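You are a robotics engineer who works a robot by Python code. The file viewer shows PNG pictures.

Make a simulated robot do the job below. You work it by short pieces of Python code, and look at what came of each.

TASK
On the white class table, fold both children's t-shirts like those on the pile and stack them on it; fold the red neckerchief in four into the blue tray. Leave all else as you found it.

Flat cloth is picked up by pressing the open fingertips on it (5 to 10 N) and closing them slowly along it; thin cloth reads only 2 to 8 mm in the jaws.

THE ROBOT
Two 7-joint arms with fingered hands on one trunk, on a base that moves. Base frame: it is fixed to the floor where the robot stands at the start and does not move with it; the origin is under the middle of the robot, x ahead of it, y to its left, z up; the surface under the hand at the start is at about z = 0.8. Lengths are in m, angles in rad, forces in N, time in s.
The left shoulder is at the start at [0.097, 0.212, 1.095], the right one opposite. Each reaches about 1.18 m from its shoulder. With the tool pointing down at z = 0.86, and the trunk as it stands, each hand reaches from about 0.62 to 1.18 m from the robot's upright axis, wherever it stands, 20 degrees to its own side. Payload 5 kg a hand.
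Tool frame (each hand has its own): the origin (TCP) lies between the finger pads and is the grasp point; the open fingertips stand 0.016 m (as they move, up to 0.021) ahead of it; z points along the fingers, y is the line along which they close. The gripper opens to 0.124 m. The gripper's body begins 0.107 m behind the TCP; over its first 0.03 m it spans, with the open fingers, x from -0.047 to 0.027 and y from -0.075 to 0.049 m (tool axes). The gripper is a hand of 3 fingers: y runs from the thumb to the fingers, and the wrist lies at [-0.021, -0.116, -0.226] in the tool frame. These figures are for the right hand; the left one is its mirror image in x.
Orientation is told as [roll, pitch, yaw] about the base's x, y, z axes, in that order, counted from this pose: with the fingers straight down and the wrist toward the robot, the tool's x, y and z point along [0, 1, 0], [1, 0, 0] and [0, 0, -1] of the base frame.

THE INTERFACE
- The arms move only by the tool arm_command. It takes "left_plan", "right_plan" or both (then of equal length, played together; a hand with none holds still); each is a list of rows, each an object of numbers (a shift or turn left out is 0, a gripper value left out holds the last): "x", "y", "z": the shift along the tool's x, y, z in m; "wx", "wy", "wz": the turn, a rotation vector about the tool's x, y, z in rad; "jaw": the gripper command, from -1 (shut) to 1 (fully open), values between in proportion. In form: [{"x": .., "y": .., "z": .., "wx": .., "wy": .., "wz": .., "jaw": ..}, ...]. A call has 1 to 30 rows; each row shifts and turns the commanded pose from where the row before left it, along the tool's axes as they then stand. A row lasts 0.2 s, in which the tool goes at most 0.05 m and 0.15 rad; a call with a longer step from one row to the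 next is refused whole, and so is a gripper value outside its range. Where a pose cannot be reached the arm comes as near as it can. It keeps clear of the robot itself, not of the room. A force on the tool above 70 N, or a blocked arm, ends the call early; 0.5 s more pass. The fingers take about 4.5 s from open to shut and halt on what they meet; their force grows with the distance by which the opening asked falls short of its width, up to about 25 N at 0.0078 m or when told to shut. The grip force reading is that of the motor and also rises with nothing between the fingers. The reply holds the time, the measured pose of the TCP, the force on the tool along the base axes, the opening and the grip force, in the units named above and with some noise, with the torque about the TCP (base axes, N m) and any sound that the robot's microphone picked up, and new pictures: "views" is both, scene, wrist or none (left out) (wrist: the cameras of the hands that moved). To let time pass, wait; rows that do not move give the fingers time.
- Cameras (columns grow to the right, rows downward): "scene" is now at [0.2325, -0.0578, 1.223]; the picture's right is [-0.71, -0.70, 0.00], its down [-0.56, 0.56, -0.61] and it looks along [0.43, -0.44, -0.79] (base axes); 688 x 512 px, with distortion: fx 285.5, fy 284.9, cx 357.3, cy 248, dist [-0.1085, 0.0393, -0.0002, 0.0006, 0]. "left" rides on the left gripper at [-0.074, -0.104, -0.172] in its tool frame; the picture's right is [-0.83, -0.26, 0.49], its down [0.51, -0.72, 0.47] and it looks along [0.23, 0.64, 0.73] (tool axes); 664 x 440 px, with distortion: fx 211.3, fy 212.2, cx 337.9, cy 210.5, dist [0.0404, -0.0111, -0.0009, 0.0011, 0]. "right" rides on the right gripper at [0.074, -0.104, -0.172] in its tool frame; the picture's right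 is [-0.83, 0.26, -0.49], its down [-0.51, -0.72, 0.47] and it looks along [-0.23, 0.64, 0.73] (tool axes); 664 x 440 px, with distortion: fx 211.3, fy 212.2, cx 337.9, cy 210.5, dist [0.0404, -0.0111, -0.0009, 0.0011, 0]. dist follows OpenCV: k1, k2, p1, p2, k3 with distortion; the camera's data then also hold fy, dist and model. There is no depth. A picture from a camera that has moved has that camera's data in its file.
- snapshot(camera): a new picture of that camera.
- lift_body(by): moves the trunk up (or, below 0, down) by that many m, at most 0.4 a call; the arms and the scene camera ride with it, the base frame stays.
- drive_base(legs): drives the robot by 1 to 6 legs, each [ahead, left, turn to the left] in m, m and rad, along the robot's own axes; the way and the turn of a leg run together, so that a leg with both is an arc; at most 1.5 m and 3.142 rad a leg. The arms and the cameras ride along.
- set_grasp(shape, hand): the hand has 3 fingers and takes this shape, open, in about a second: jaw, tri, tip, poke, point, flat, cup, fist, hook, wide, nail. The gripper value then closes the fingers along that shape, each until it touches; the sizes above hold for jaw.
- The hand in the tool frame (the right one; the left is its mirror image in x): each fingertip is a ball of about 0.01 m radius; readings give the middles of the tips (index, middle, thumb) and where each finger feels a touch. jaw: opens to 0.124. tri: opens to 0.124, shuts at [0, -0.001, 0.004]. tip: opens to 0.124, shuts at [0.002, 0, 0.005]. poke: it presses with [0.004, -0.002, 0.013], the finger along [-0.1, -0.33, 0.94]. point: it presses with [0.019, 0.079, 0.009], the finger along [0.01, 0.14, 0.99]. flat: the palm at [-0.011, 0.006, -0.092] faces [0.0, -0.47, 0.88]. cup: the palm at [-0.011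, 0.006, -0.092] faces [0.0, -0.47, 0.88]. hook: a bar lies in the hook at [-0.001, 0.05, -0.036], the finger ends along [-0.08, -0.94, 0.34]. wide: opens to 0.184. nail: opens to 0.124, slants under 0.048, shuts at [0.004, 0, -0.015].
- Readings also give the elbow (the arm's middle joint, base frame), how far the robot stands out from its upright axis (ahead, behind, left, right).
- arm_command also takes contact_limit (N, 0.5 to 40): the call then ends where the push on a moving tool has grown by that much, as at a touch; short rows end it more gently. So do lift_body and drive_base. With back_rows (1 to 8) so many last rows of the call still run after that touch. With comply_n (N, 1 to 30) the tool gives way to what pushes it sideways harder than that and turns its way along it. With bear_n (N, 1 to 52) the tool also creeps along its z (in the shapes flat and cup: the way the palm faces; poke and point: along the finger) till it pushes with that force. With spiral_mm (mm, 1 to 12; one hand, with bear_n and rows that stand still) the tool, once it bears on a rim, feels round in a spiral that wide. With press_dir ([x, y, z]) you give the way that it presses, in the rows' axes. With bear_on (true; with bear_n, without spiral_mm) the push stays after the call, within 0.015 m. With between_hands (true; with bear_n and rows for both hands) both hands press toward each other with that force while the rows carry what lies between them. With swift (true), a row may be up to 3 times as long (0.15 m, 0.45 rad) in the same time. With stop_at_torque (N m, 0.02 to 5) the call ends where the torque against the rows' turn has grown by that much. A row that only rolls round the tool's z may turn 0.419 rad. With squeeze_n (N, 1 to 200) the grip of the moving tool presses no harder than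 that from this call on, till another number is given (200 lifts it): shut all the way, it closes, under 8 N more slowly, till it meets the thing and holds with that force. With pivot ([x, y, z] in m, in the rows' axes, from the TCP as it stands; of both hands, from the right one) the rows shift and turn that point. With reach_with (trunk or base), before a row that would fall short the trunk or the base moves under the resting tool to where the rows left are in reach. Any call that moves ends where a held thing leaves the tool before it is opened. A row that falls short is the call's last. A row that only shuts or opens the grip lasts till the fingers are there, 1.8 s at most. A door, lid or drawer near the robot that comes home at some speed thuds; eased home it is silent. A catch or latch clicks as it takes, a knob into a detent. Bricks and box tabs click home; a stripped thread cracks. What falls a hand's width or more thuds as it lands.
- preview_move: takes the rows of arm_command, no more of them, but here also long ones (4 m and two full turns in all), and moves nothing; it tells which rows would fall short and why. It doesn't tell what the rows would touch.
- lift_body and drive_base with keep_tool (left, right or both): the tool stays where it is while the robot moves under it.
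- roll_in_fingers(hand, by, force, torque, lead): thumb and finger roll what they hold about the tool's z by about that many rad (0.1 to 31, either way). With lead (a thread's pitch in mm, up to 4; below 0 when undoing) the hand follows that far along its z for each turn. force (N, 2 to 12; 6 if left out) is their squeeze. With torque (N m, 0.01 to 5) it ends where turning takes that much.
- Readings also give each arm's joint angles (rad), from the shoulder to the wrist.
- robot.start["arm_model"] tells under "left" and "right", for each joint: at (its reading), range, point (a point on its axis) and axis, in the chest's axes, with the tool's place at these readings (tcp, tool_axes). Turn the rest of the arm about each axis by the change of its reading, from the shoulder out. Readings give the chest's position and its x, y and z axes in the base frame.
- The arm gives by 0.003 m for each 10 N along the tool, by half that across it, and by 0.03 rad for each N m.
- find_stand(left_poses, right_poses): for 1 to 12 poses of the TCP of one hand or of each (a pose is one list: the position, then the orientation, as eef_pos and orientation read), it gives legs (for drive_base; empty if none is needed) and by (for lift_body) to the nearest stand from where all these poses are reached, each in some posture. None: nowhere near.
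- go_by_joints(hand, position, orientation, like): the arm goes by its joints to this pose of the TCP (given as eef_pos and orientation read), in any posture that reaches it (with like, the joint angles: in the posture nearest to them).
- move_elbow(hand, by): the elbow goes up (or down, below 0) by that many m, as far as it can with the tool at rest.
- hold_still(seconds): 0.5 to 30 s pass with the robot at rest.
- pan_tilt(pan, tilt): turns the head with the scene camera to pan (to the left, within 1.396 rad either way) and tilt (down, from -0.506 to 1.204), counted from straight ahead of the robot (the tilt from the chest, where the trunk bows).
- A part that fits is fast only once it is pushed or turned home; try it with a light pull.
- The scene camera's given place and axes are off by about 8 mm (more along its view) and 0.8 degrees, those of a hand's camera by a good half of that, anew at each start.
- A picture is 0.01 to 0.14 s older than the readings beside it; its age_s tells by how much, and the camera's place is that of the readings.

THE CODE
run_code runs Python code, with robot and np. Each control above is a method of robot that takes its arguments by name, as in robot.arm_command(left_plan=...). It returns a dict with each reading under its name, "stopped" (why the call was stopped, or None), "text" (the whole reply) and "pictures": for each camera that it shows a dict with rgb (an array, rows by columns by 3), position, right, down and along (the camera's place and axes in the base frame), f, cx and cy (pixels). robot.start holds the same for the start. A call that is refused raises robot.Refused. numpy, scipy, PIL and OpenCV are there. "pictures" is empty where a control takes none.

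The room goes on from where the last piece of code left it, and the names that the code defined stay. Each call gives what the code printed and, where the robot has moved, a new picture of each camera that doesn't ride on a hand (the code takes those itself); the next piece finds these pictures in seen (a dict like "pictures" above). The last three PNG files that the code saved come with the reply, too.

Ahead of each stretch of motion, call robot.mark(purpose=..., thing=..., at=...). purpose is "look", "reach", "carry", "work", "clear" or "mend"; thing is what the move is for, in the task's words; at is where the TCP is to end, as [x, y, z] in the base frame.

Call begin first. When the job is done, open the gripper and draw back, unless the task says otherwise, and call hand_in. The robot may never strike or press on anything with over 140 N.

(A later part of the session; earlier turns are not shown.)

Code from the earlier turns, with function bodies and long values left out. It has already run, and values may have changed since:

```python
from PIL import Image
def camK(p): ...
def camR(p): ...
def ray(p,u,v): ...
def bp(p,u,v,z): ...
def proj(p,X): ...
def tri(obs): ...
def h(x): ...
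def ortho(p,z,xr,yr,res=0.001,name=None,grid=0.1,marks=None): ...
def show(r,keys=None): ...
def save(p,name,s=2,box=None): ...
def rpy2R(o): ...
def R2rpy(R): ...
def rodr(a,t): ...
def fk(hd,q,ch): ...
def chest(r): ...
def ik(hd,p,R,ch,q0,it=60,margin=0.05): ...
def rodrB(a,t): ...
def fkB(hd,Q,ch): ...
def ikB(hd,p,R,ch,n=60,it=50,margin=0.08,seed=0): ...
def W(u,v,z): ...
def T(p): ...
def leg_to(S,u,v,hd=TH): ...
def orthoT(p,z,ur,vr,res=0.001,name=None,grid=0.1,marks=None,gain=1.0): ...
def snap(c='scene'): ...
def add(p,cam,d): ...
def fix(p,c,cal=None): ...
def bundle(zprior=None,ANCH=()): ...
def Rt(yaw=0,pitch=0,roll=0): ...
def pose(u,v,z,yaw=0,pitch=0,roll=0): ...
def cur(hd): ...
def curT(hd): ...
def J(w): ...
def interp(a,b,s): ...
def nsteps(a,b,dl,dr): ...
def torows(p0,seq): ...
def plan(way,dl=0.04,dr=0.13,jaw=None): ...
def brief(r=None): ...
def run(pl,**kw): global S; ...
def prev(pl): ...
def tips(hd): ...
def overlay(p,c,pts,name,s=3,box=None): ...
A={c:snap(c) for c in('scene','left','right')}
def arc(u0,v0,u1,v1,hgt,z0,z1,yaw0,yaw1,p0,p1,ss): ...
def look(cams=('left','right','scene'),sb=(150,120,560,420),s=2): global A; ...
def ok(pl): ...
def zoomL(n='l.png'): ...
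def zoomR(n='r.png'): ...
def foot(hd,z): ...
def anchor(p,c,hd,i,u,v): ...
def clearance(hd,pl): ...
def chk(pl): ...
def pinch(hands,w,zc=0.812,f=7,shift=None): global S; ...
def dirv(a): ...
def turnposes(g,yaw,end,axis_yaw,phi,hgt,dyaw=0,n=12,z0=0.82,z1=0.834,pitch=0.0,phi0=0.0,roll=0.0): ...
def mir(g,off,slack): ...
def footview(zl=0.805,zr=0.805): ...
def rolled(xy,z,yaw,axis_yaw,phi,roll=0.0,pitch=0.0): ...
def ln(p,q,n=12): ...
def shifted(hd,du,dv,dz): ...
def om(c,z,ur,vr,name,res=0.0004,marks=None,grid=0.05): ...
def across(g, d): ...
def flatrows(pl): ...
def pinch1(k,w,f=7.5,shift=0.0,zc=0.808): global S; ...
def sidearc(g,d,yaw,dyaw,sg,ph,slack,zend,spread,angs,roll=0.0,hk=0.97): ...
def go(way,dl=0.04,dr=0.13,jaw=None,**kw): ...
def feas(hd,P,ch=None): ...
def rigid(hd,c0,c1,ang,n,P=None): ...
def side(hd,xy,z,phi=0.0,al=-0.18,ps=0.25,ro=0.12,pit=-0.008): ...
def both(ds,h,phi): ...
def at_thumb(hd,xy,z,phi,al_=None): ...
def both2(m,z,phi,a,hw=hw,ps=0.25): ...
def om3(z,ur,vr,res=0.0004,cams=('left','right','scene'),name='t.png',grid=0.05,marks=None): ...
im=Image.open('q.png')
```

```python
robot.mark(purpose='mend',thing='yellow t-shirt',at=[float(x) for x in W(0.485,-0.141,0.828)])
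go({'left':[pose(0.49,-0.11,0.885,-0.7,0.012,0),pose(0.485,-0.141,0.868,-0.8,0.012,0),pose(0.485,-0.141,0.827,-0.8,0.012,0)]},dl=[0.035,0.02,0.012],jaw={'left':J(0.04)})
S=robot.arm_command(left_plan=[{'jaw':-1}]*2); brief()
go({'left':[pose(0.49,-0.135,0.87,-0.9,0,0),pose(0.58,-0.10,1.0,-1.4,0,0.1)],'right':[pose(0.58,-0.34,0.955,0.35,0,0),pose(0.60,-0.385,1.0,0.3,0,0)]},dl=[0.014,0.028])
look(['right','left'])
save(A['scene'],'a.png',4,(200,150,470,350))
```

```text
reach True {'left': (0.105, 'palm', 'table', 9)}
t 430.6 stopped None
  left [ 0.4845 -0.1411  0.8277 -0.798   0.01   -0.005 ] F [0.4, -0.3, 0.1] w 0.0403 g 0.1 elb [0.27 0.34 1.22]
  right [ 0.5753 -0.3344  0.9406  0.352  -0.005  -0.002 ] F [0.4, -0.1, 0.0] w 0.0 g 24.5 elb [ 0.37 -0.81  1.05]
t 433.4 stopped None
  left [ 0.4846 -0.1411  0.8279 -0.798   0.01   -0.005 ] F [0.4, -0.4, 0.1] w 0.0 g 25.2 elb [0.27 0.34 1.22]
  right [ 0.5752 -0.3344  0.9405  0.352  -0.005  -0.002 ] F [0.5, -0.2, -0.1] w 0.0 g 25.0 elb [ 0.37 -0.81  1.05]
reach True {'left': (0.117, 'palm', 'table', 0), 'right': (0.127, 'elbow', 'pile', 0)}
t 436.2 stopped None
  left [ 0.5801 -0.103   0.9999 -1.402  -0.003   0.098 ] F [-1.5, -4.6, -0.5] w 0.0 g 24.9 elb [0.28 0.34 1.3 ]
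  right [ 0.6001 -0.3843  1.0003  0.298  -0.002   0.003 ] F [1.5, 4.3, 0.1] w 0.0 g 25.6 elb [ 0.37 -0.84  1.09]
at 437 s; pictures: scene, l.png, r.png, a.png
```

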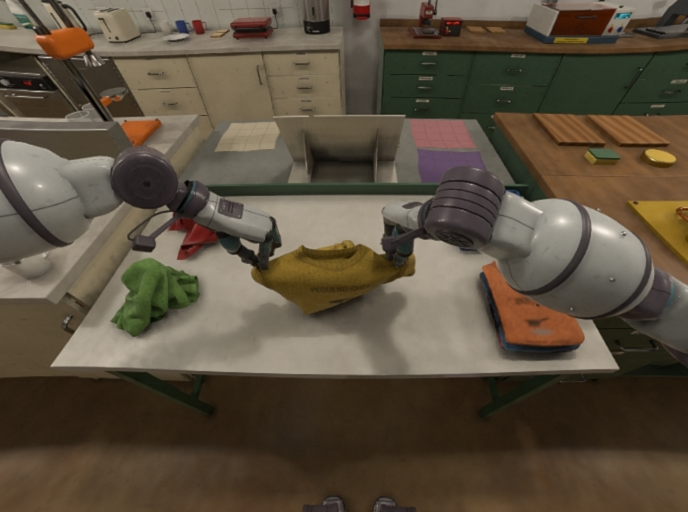

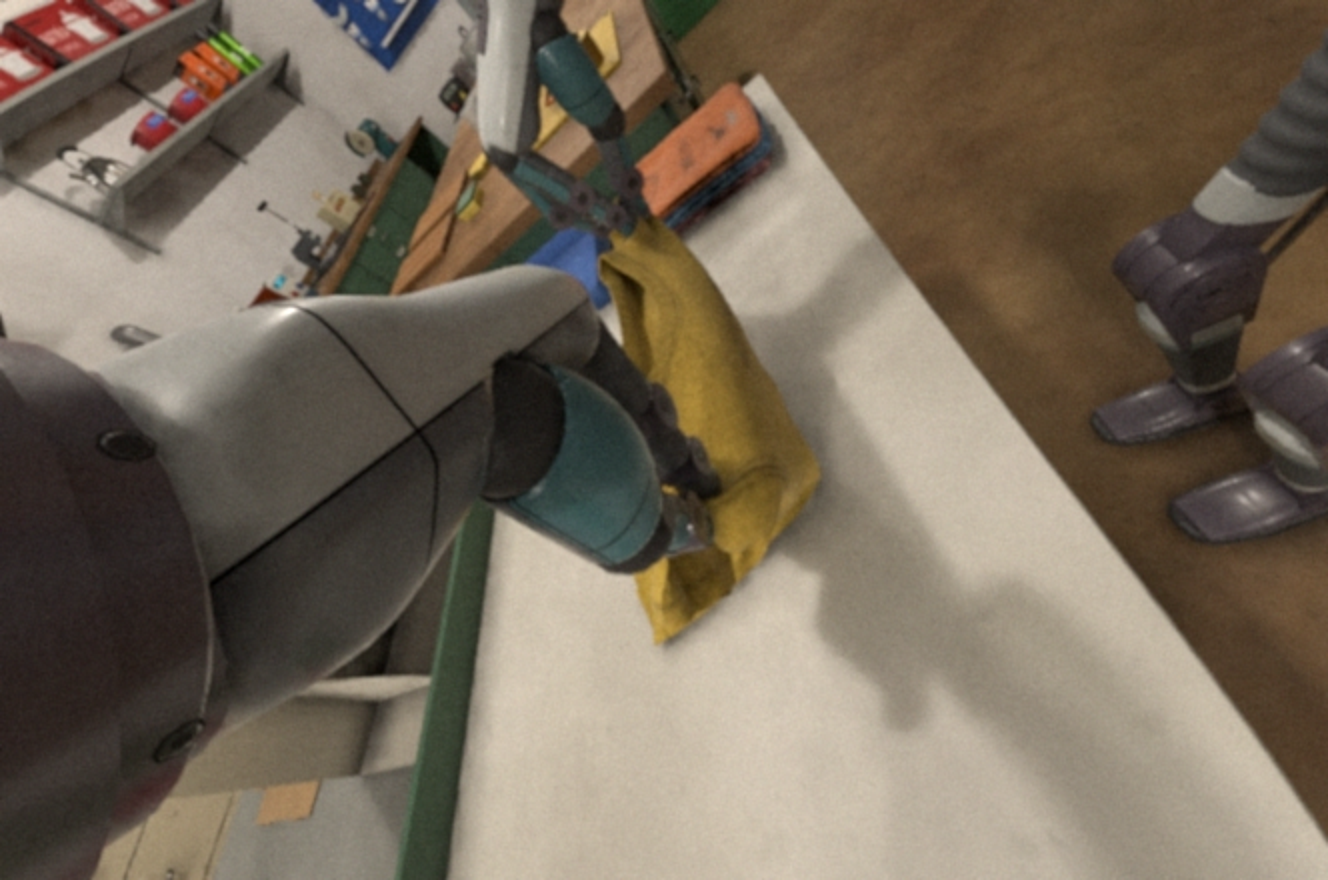

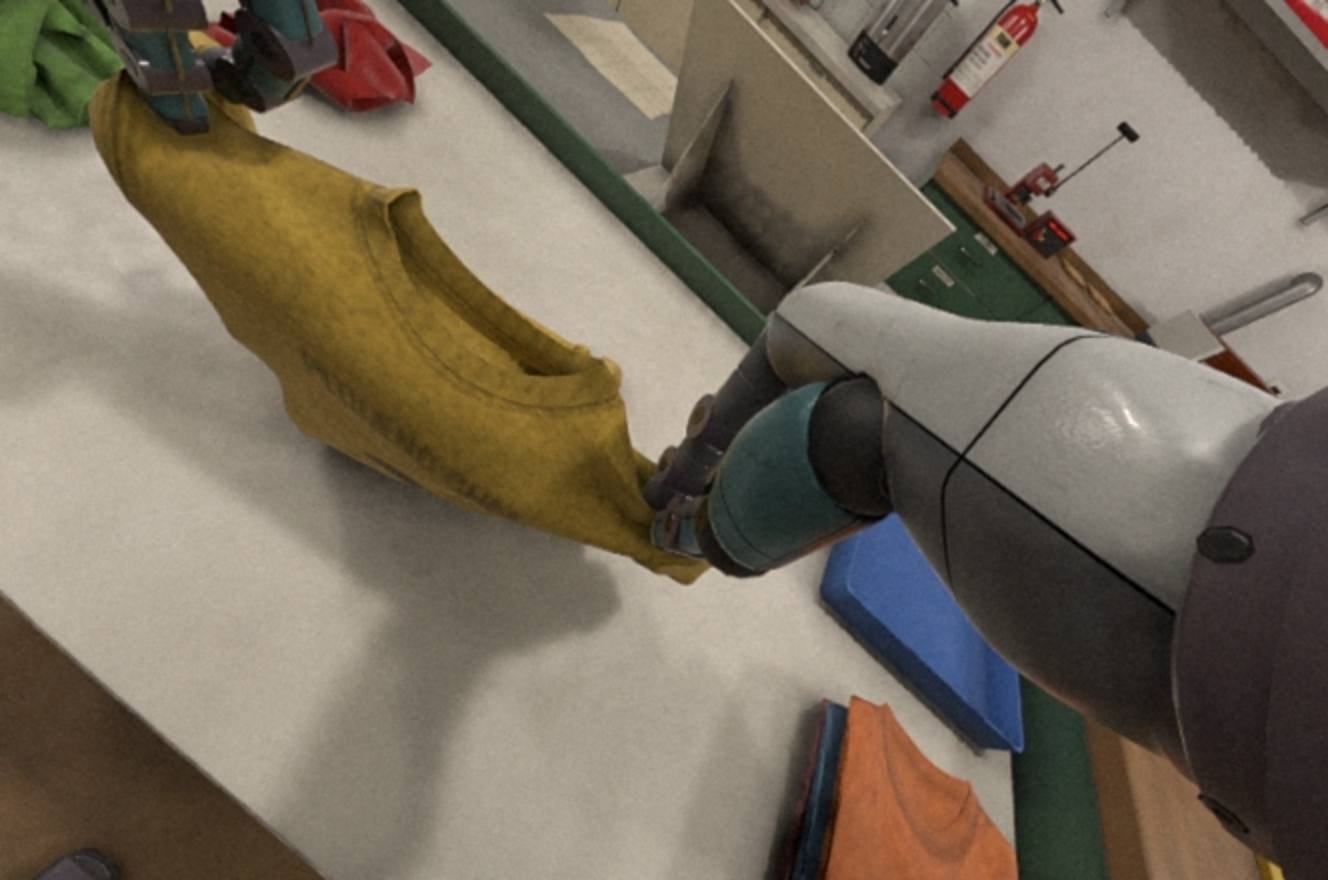

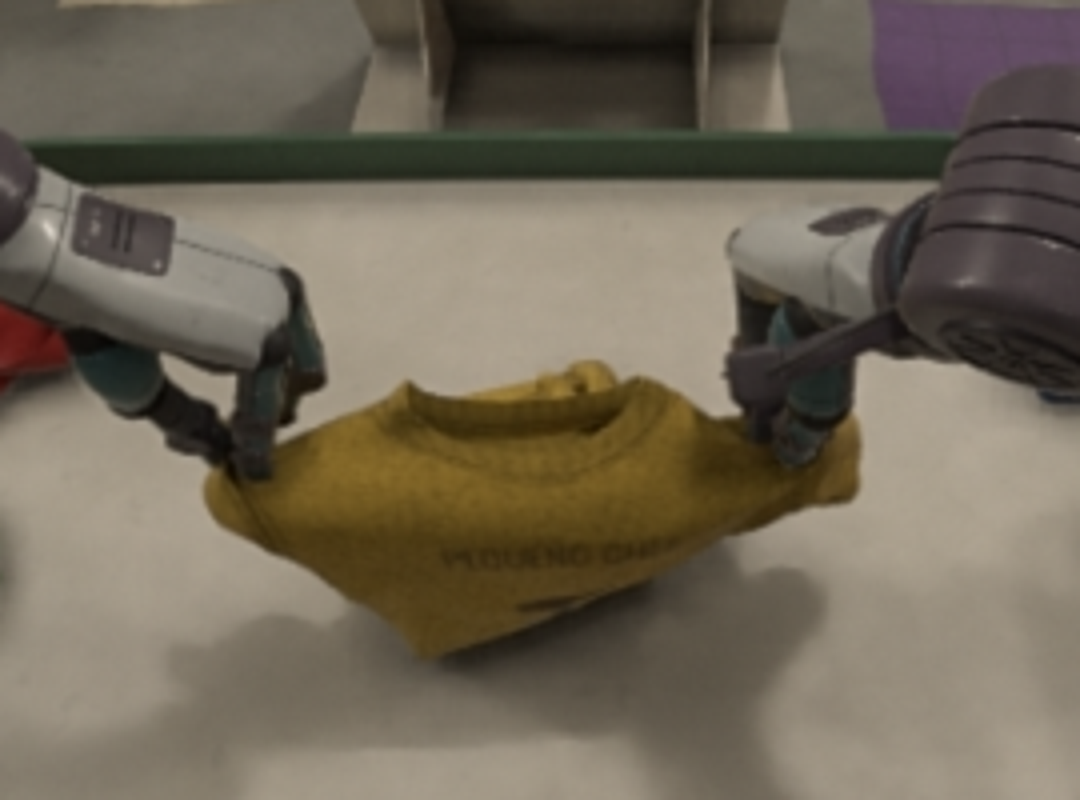

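```python
def sh(u,z,c=-0.26,s=0.136,ph=0.0): return pose(u-0.005,c+s,z,-1.45,0.1,0.1+ph), pose(u+0.005,c-s,z,0.3,-ph,0.1)
P=[sh(0.68,1.15,-0.25,ph=0.15),sh(0.78,1.30,ph=0.3),sh(0.82,1.36,ph=0.35)]
go({'left':[p[0] for p in P],'right':[p[1] for p in P]},dl=[0.03,0.035,0.025])
look(['right','left'])
save(A['scene'],'a.png',3,(170,0,500,300))
```

```text
reach True {'left': (0.302, 'palm', 'table', 0), 'right': (0.148, 'elbow', 'bench', 0)}
t 440.8 stopped None
  left [ 0.8142 -0.1244  1.36   -1.449   0.105   0.448 ] F [-0.8, -1.9, -1.0] w 0.0 g 24.9 elb [0.41 0.24 1.44]
  right [ 0.8244 -0.3945  1.3593  0.3    -0.347   0.098 ] F [0.6, 1.7, -0.6] w 0.0 g 25.2 elb [ 0.49 -0.78  1.24]
at 441 s; pictures: scene, l.png, r.png, a.png
```

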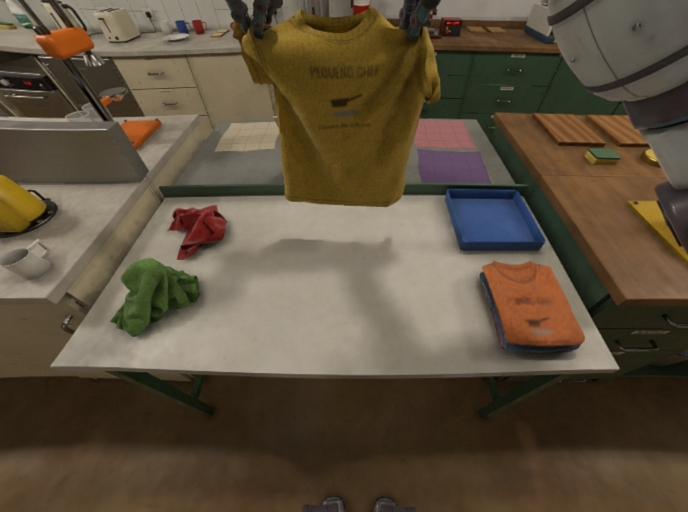

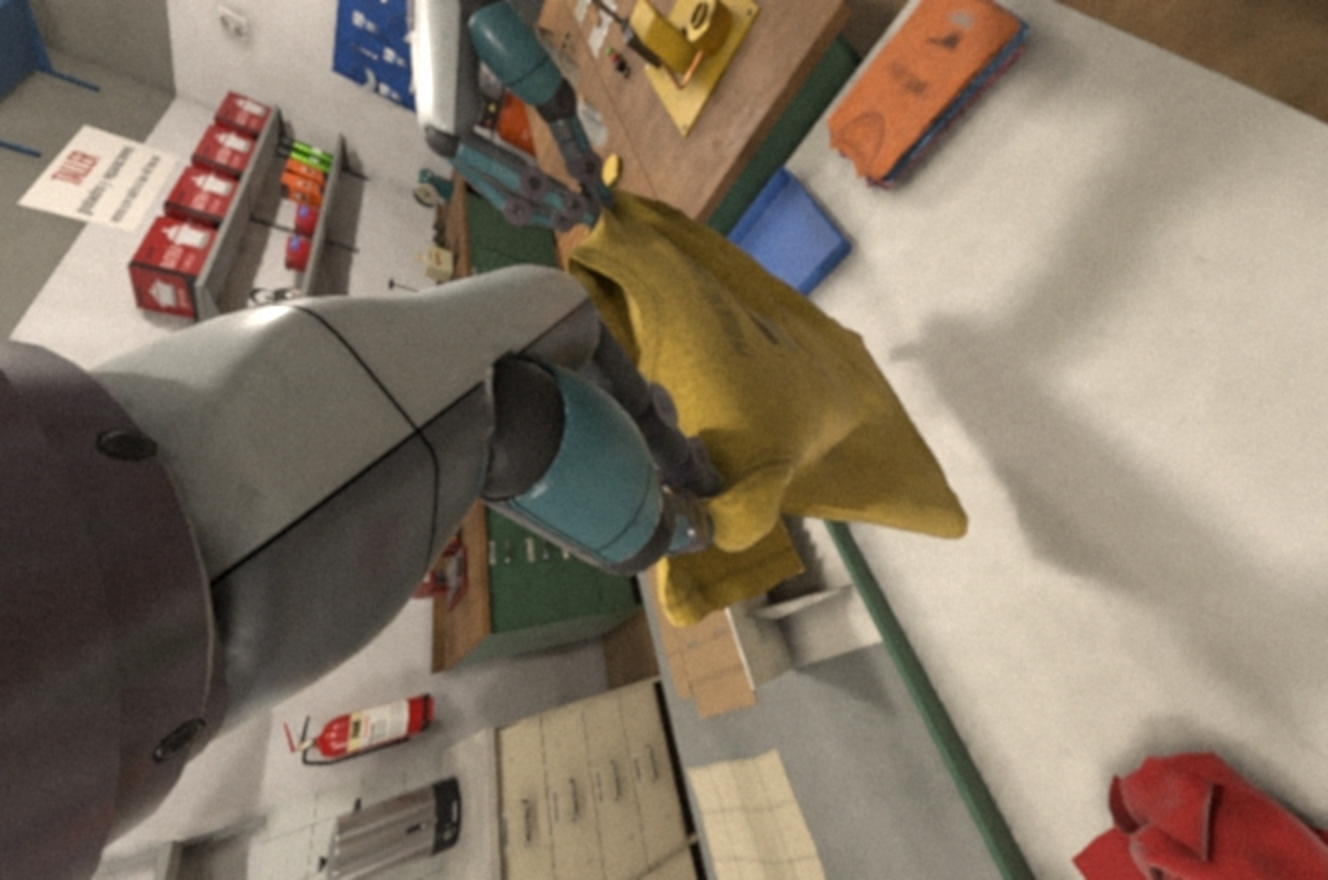

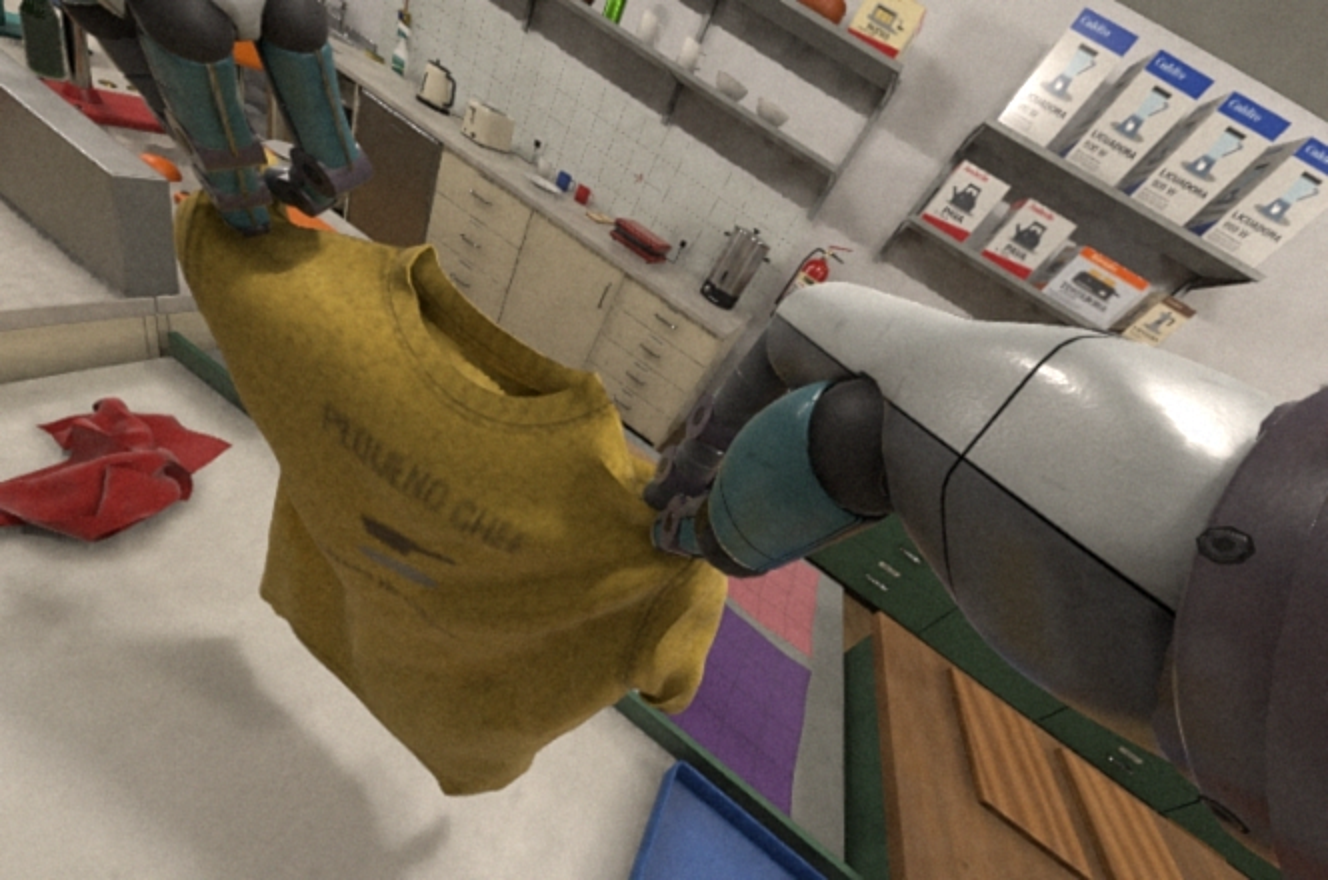

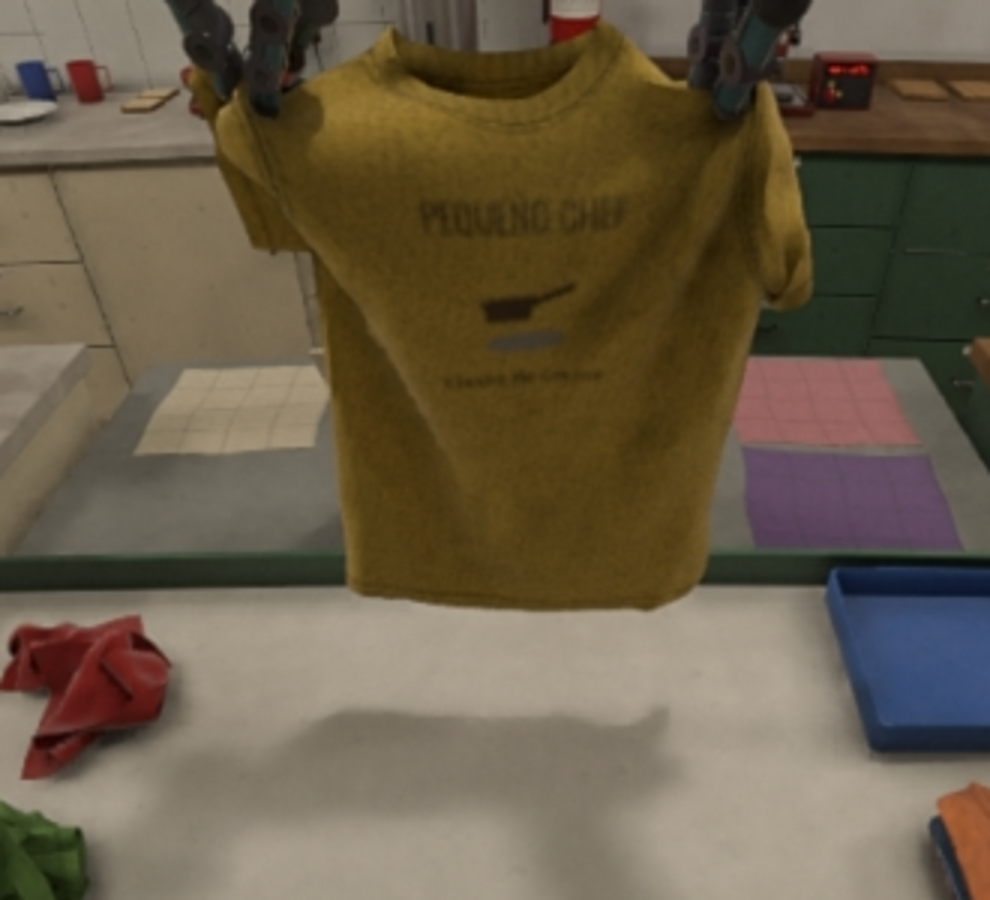

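```python
robot.mark(purpose='work',thing='yellow t-shirt',at=[float(x) for x in W(0.52,-0.124,0.84)])
P=[sh(0.94,1.34,ph=0.35,s=0.135),sh(0.985,1.29,ph=0.35,s=0.135),sh(0.965,1.245,ph=0.4,s=0.135),sh(0.86,1.16,ph=0.45,s=0.135),sh(0.72,1.03,ph=0.5,s=0.135),sh(0.60,0.92,ph=0.55,s=0.135),sh(0.525,0.848,ph=0.55,s=0.135)]
go({'left':[p[0] for p in P],'right':[p[1] for p in P]},dl=[0.03,0.02,0.025,0.04,0.04,0.035,0.025])
look(['right','left'])
om('scene',0.81,(0.42,1.04),(-0.60,0.08),'o.png',0.0006)
```

```text
reach True {'left': (0.101, 'palm', 'table', 29), 'right': (0.096, 'palm', 'table', 29)}
t 448.4 stopped None
  left [ 0.5207 -0.1236  0.8472 -1.446   0.103   0.653 ] F [-1.0, -2.6, -0.7] w 0.0 g 25.0 elb [0.25 0.34 1.21]
  right [ 0.5308 -0.396   0.8489  0.302  -0.548   0.101 ] F [0.9, 2.0, -0.3] w 0.0 g 24.9 elb [ 0.09 -0.87  0.99]
at 449 s; pictures: scene, l.png, r.png, o.png
```

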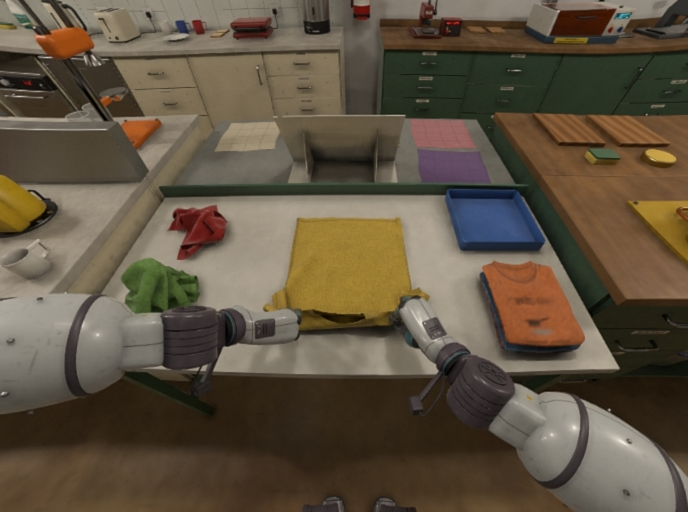

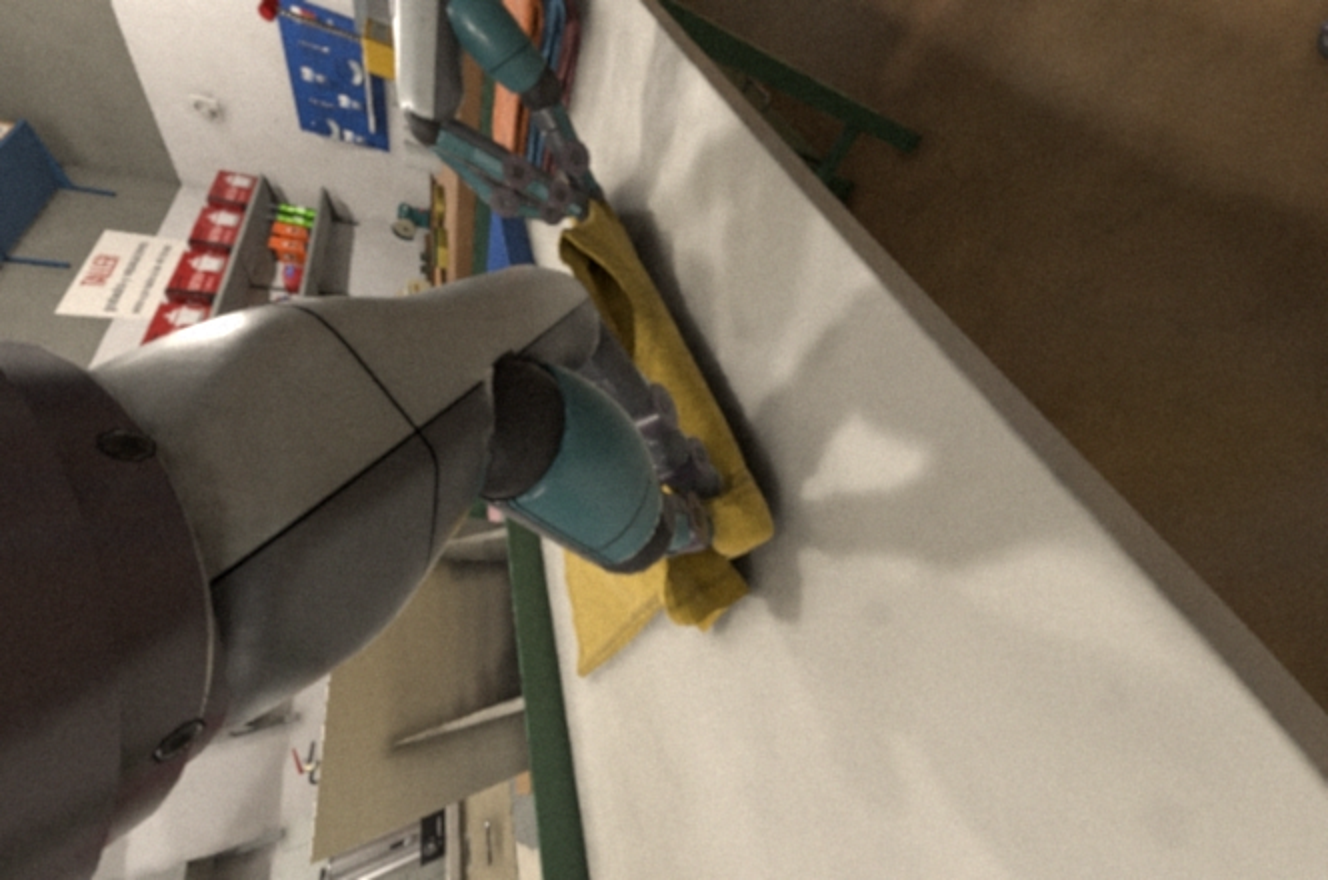

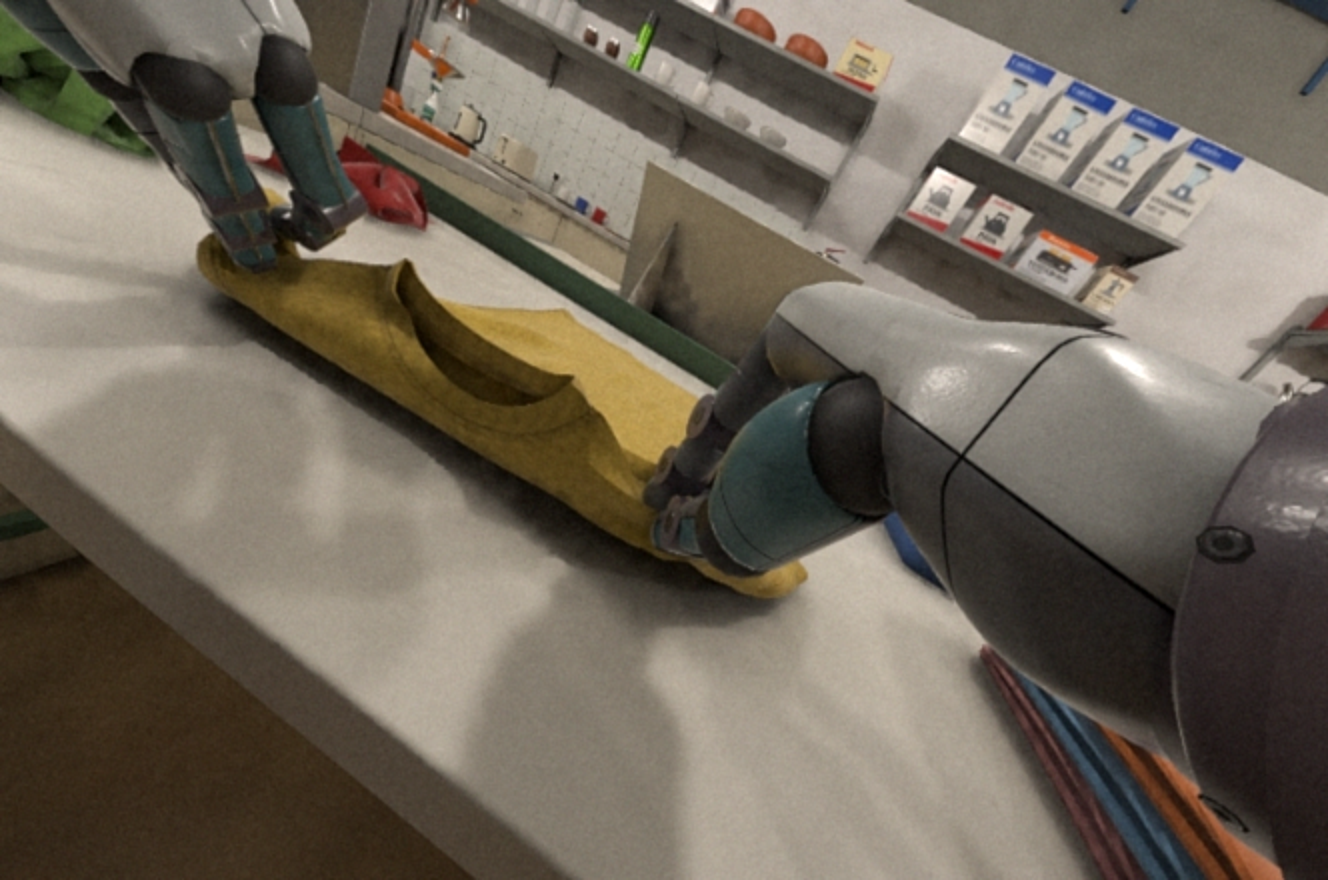

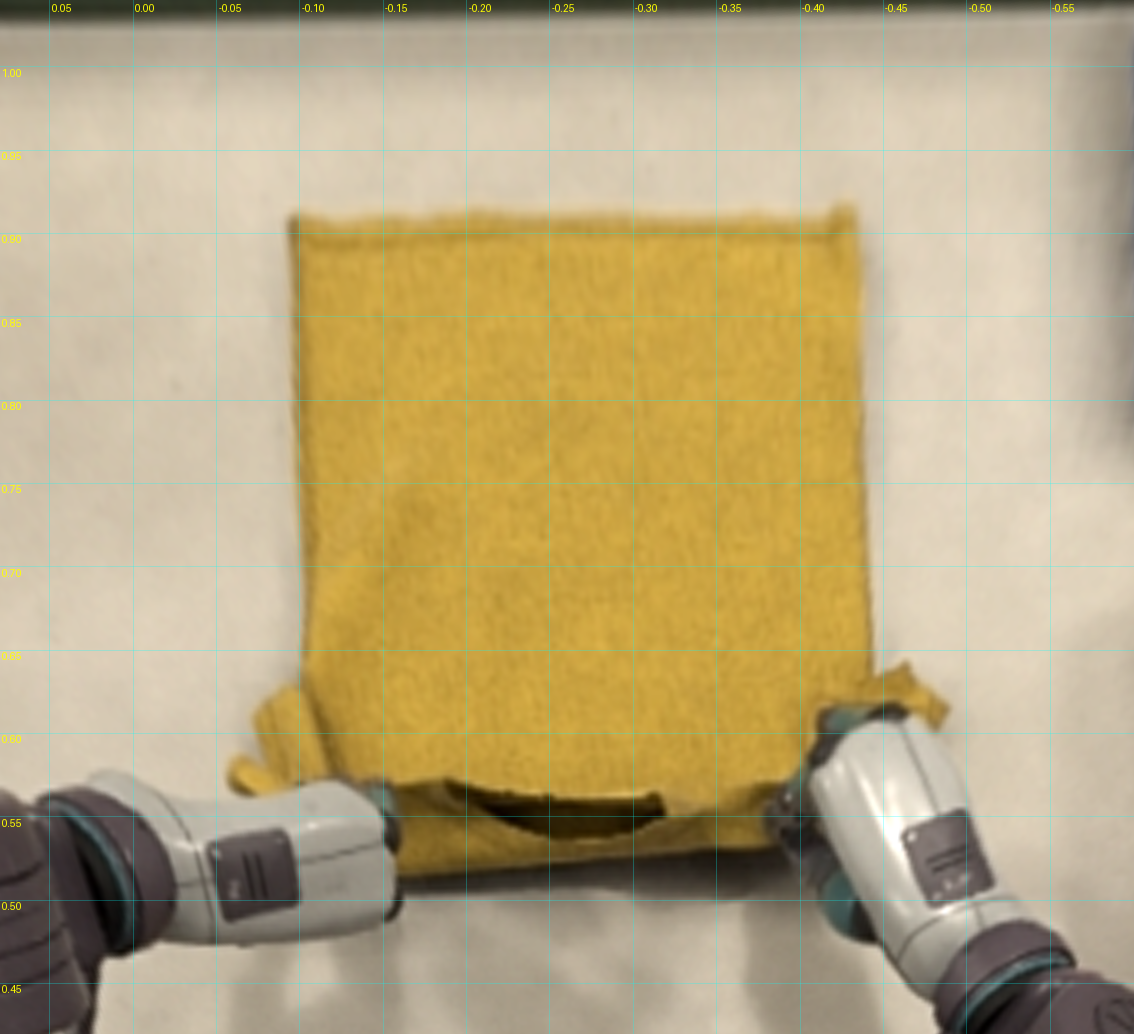

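```python
L_=pose(0.508,-0.126,0.838,-1.45,0.1,0.85); R_=pose(0.518,-0.393,0.842,0.3,-0.8,0.1)
try: go({'left':[L_],'right':[R_]},dl=0.01,dr=0.08)
except RuntimeError:
    go({'left':[pose(0.512,-0.126,0.836,-1.45,0.1,0.7)],'right':[pose(0.522,-0.393,0.84,0.3,-0.6,0.1)]},dl=0.01,dr=0.08)
S=robot.arm_command(left_plan=[{'jaw':J(0.036)}]*2,right_plan=[{'jaw':J(0.036)}]*2); brief()
look(['right','left'])
om('scene',0.81,(0.40,0.72),(-0.56,0.04),'o.png',0.0005)
```

```text
reach True {'left': (0.073, 'palm', 'table', 3), 'right': (0.066, 'palm', 'table', 3)}
t 454.6 stopped None
  left [ 0.5098 -0.1257  0.8384 -1.452   0.097   0.846 ] F [-0.6, -2.0, -0.5] w 0.0 g 24.6 elb [0.23 0.34 1.19]
  right [ 0.5185 -0.3941  0.8415  0.299  -0.799   0.094 ] F [0.8, 1.8, -0.4] w 0.0 g 25.1 elb [-0.02 -0.81  0.95]
t 456.1 stopped None
  left [ 0.5093 -0.125   0.8385 -1.453   0.098   0.849 ] F [-0.3, -0.4, -0.6] w 0.0338 g 0.0 elb [0.23 0.34 1.19]
  right [ 0.5183 -0.3939  0.8418  0.298  -0.801   0.092 ] F [0.0, -0.2, -0.1] w 0.0369 g 0.0 elb [-0.02 -0.81  0.95]
at 456 s; pictures: scene, l.png, r.png, o.png
```

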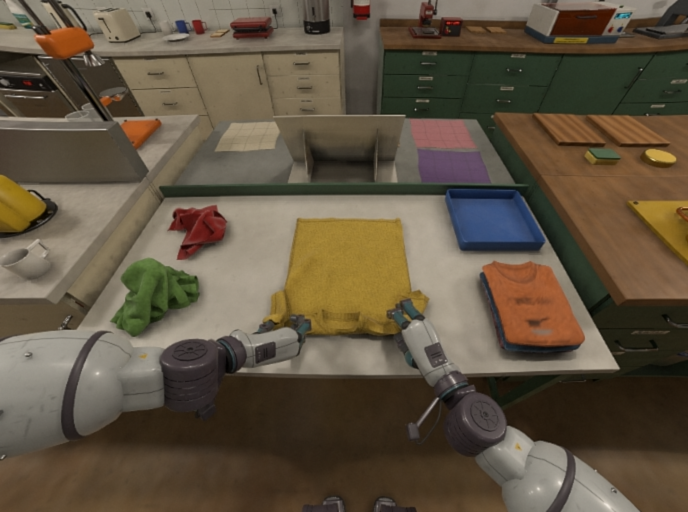

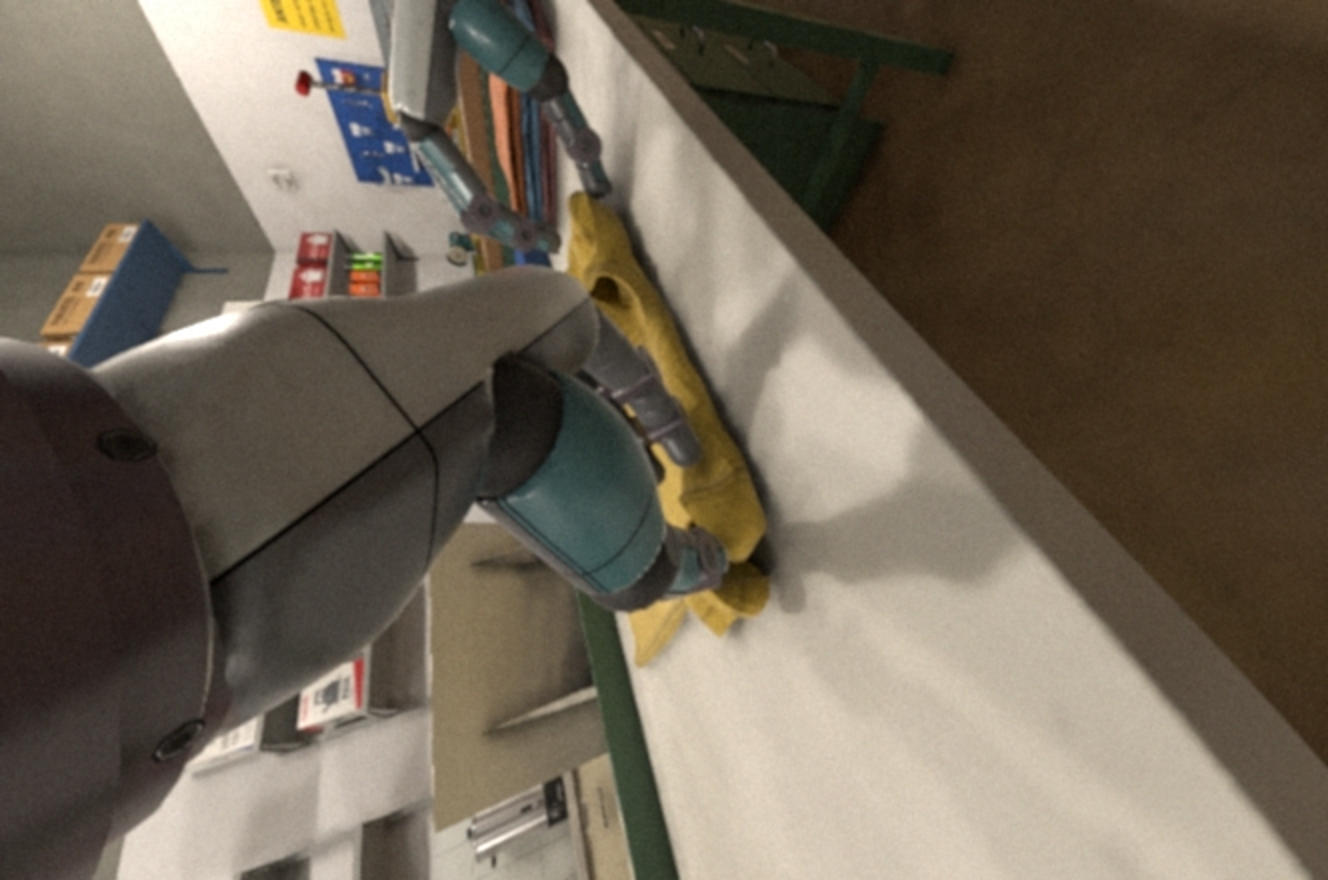

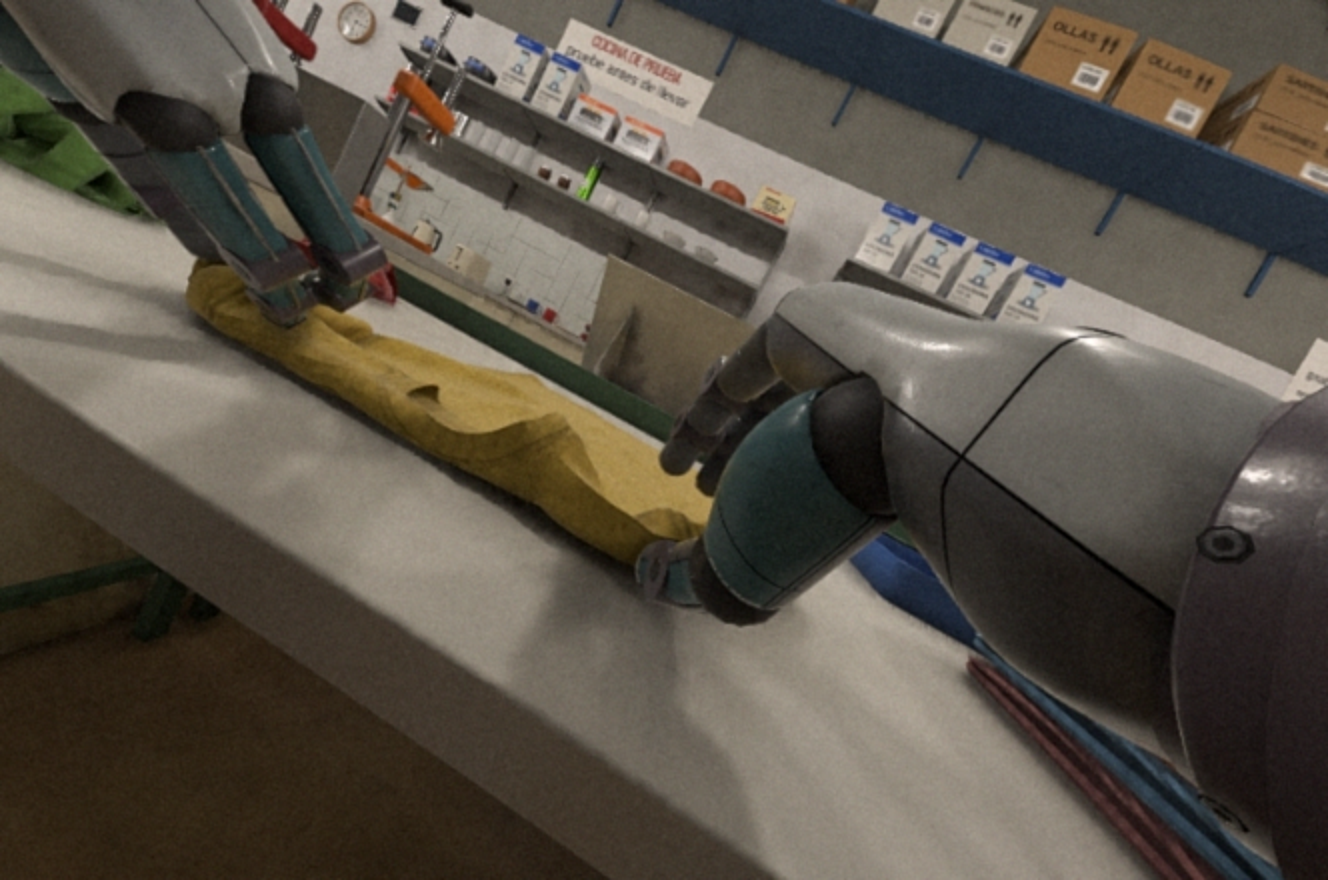

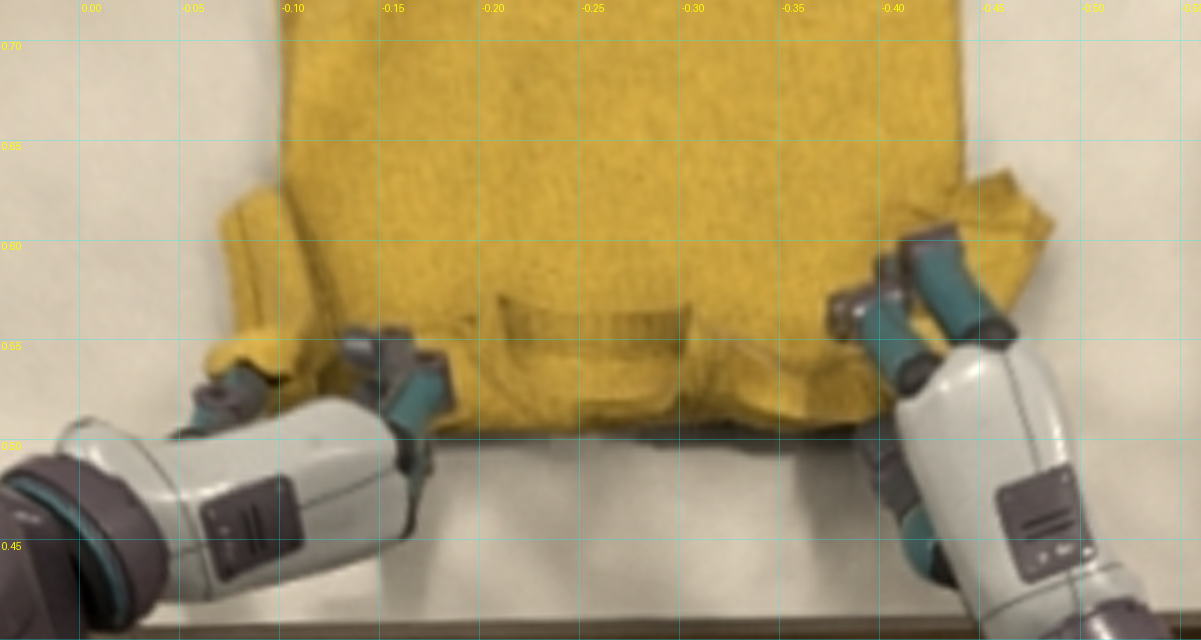

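```python
robot.mark(purpose='work',thing='yellow t-shirt',at=[float(x) for x in W(0.44,-0.16,0.824)])
way={'left':[pose(0.515,-0.128,0.868,-1.45,0.06,0.6),pose(0.605,-0.172,0.858,-1.45,0.012,0.05),pose(0.605,-0.172,0.8245,-1.45,0.012,0),pose(0.44,-0.162,0.8235,-1.45,0.012,0),pose(0.44,-0.15,0.87,-1.45,0.012,0)],
     'right':[pose(0.522,-0.394,0.875,0.45,-0.55,0.1),pose(0.605,-0.352,0.862,1.45,0.012,0),pose(0.605,-0.352,0.828,1.45,0.012,0),pose(0.44,-0.362,0.827,1.45,0.012,0),pose(0.44,-0.375,0.873,1.45,0.012,0)]}
go(way,dl=[0.02,0.03,0.014,0.013,0.02],dr=0.145,jaw={'left':J(0.055),'right':J(0.055)})
look(['right','left'])
om('scene',0.808,(0.38,0.96),(-0.58,0.06),'o.png',0.0006)
```

```text
reach True {'left': (0.091, 'palm', 'table', 0), 'right': (0.085, 'palm', 'table', 0)}
t 462.6 stopped None
  left [ 0.4389 -0.1495  0.8695 -1.449   0.014   0.002 ] F [0.7, -0.3, -0.9] w 0.0524 g 0.1 elb [0.28 0.34 1.26]
  right [ 0.4391 -0.3754  0.8733  1.455   0.01    0.002 ] F [-0.2, -0.1, 0.1] w 0.0536 g 0.1 elb [ 0.31 -0.91  1.13]
at 463 s; pictures: scene, l.png, r.png, o.png
```

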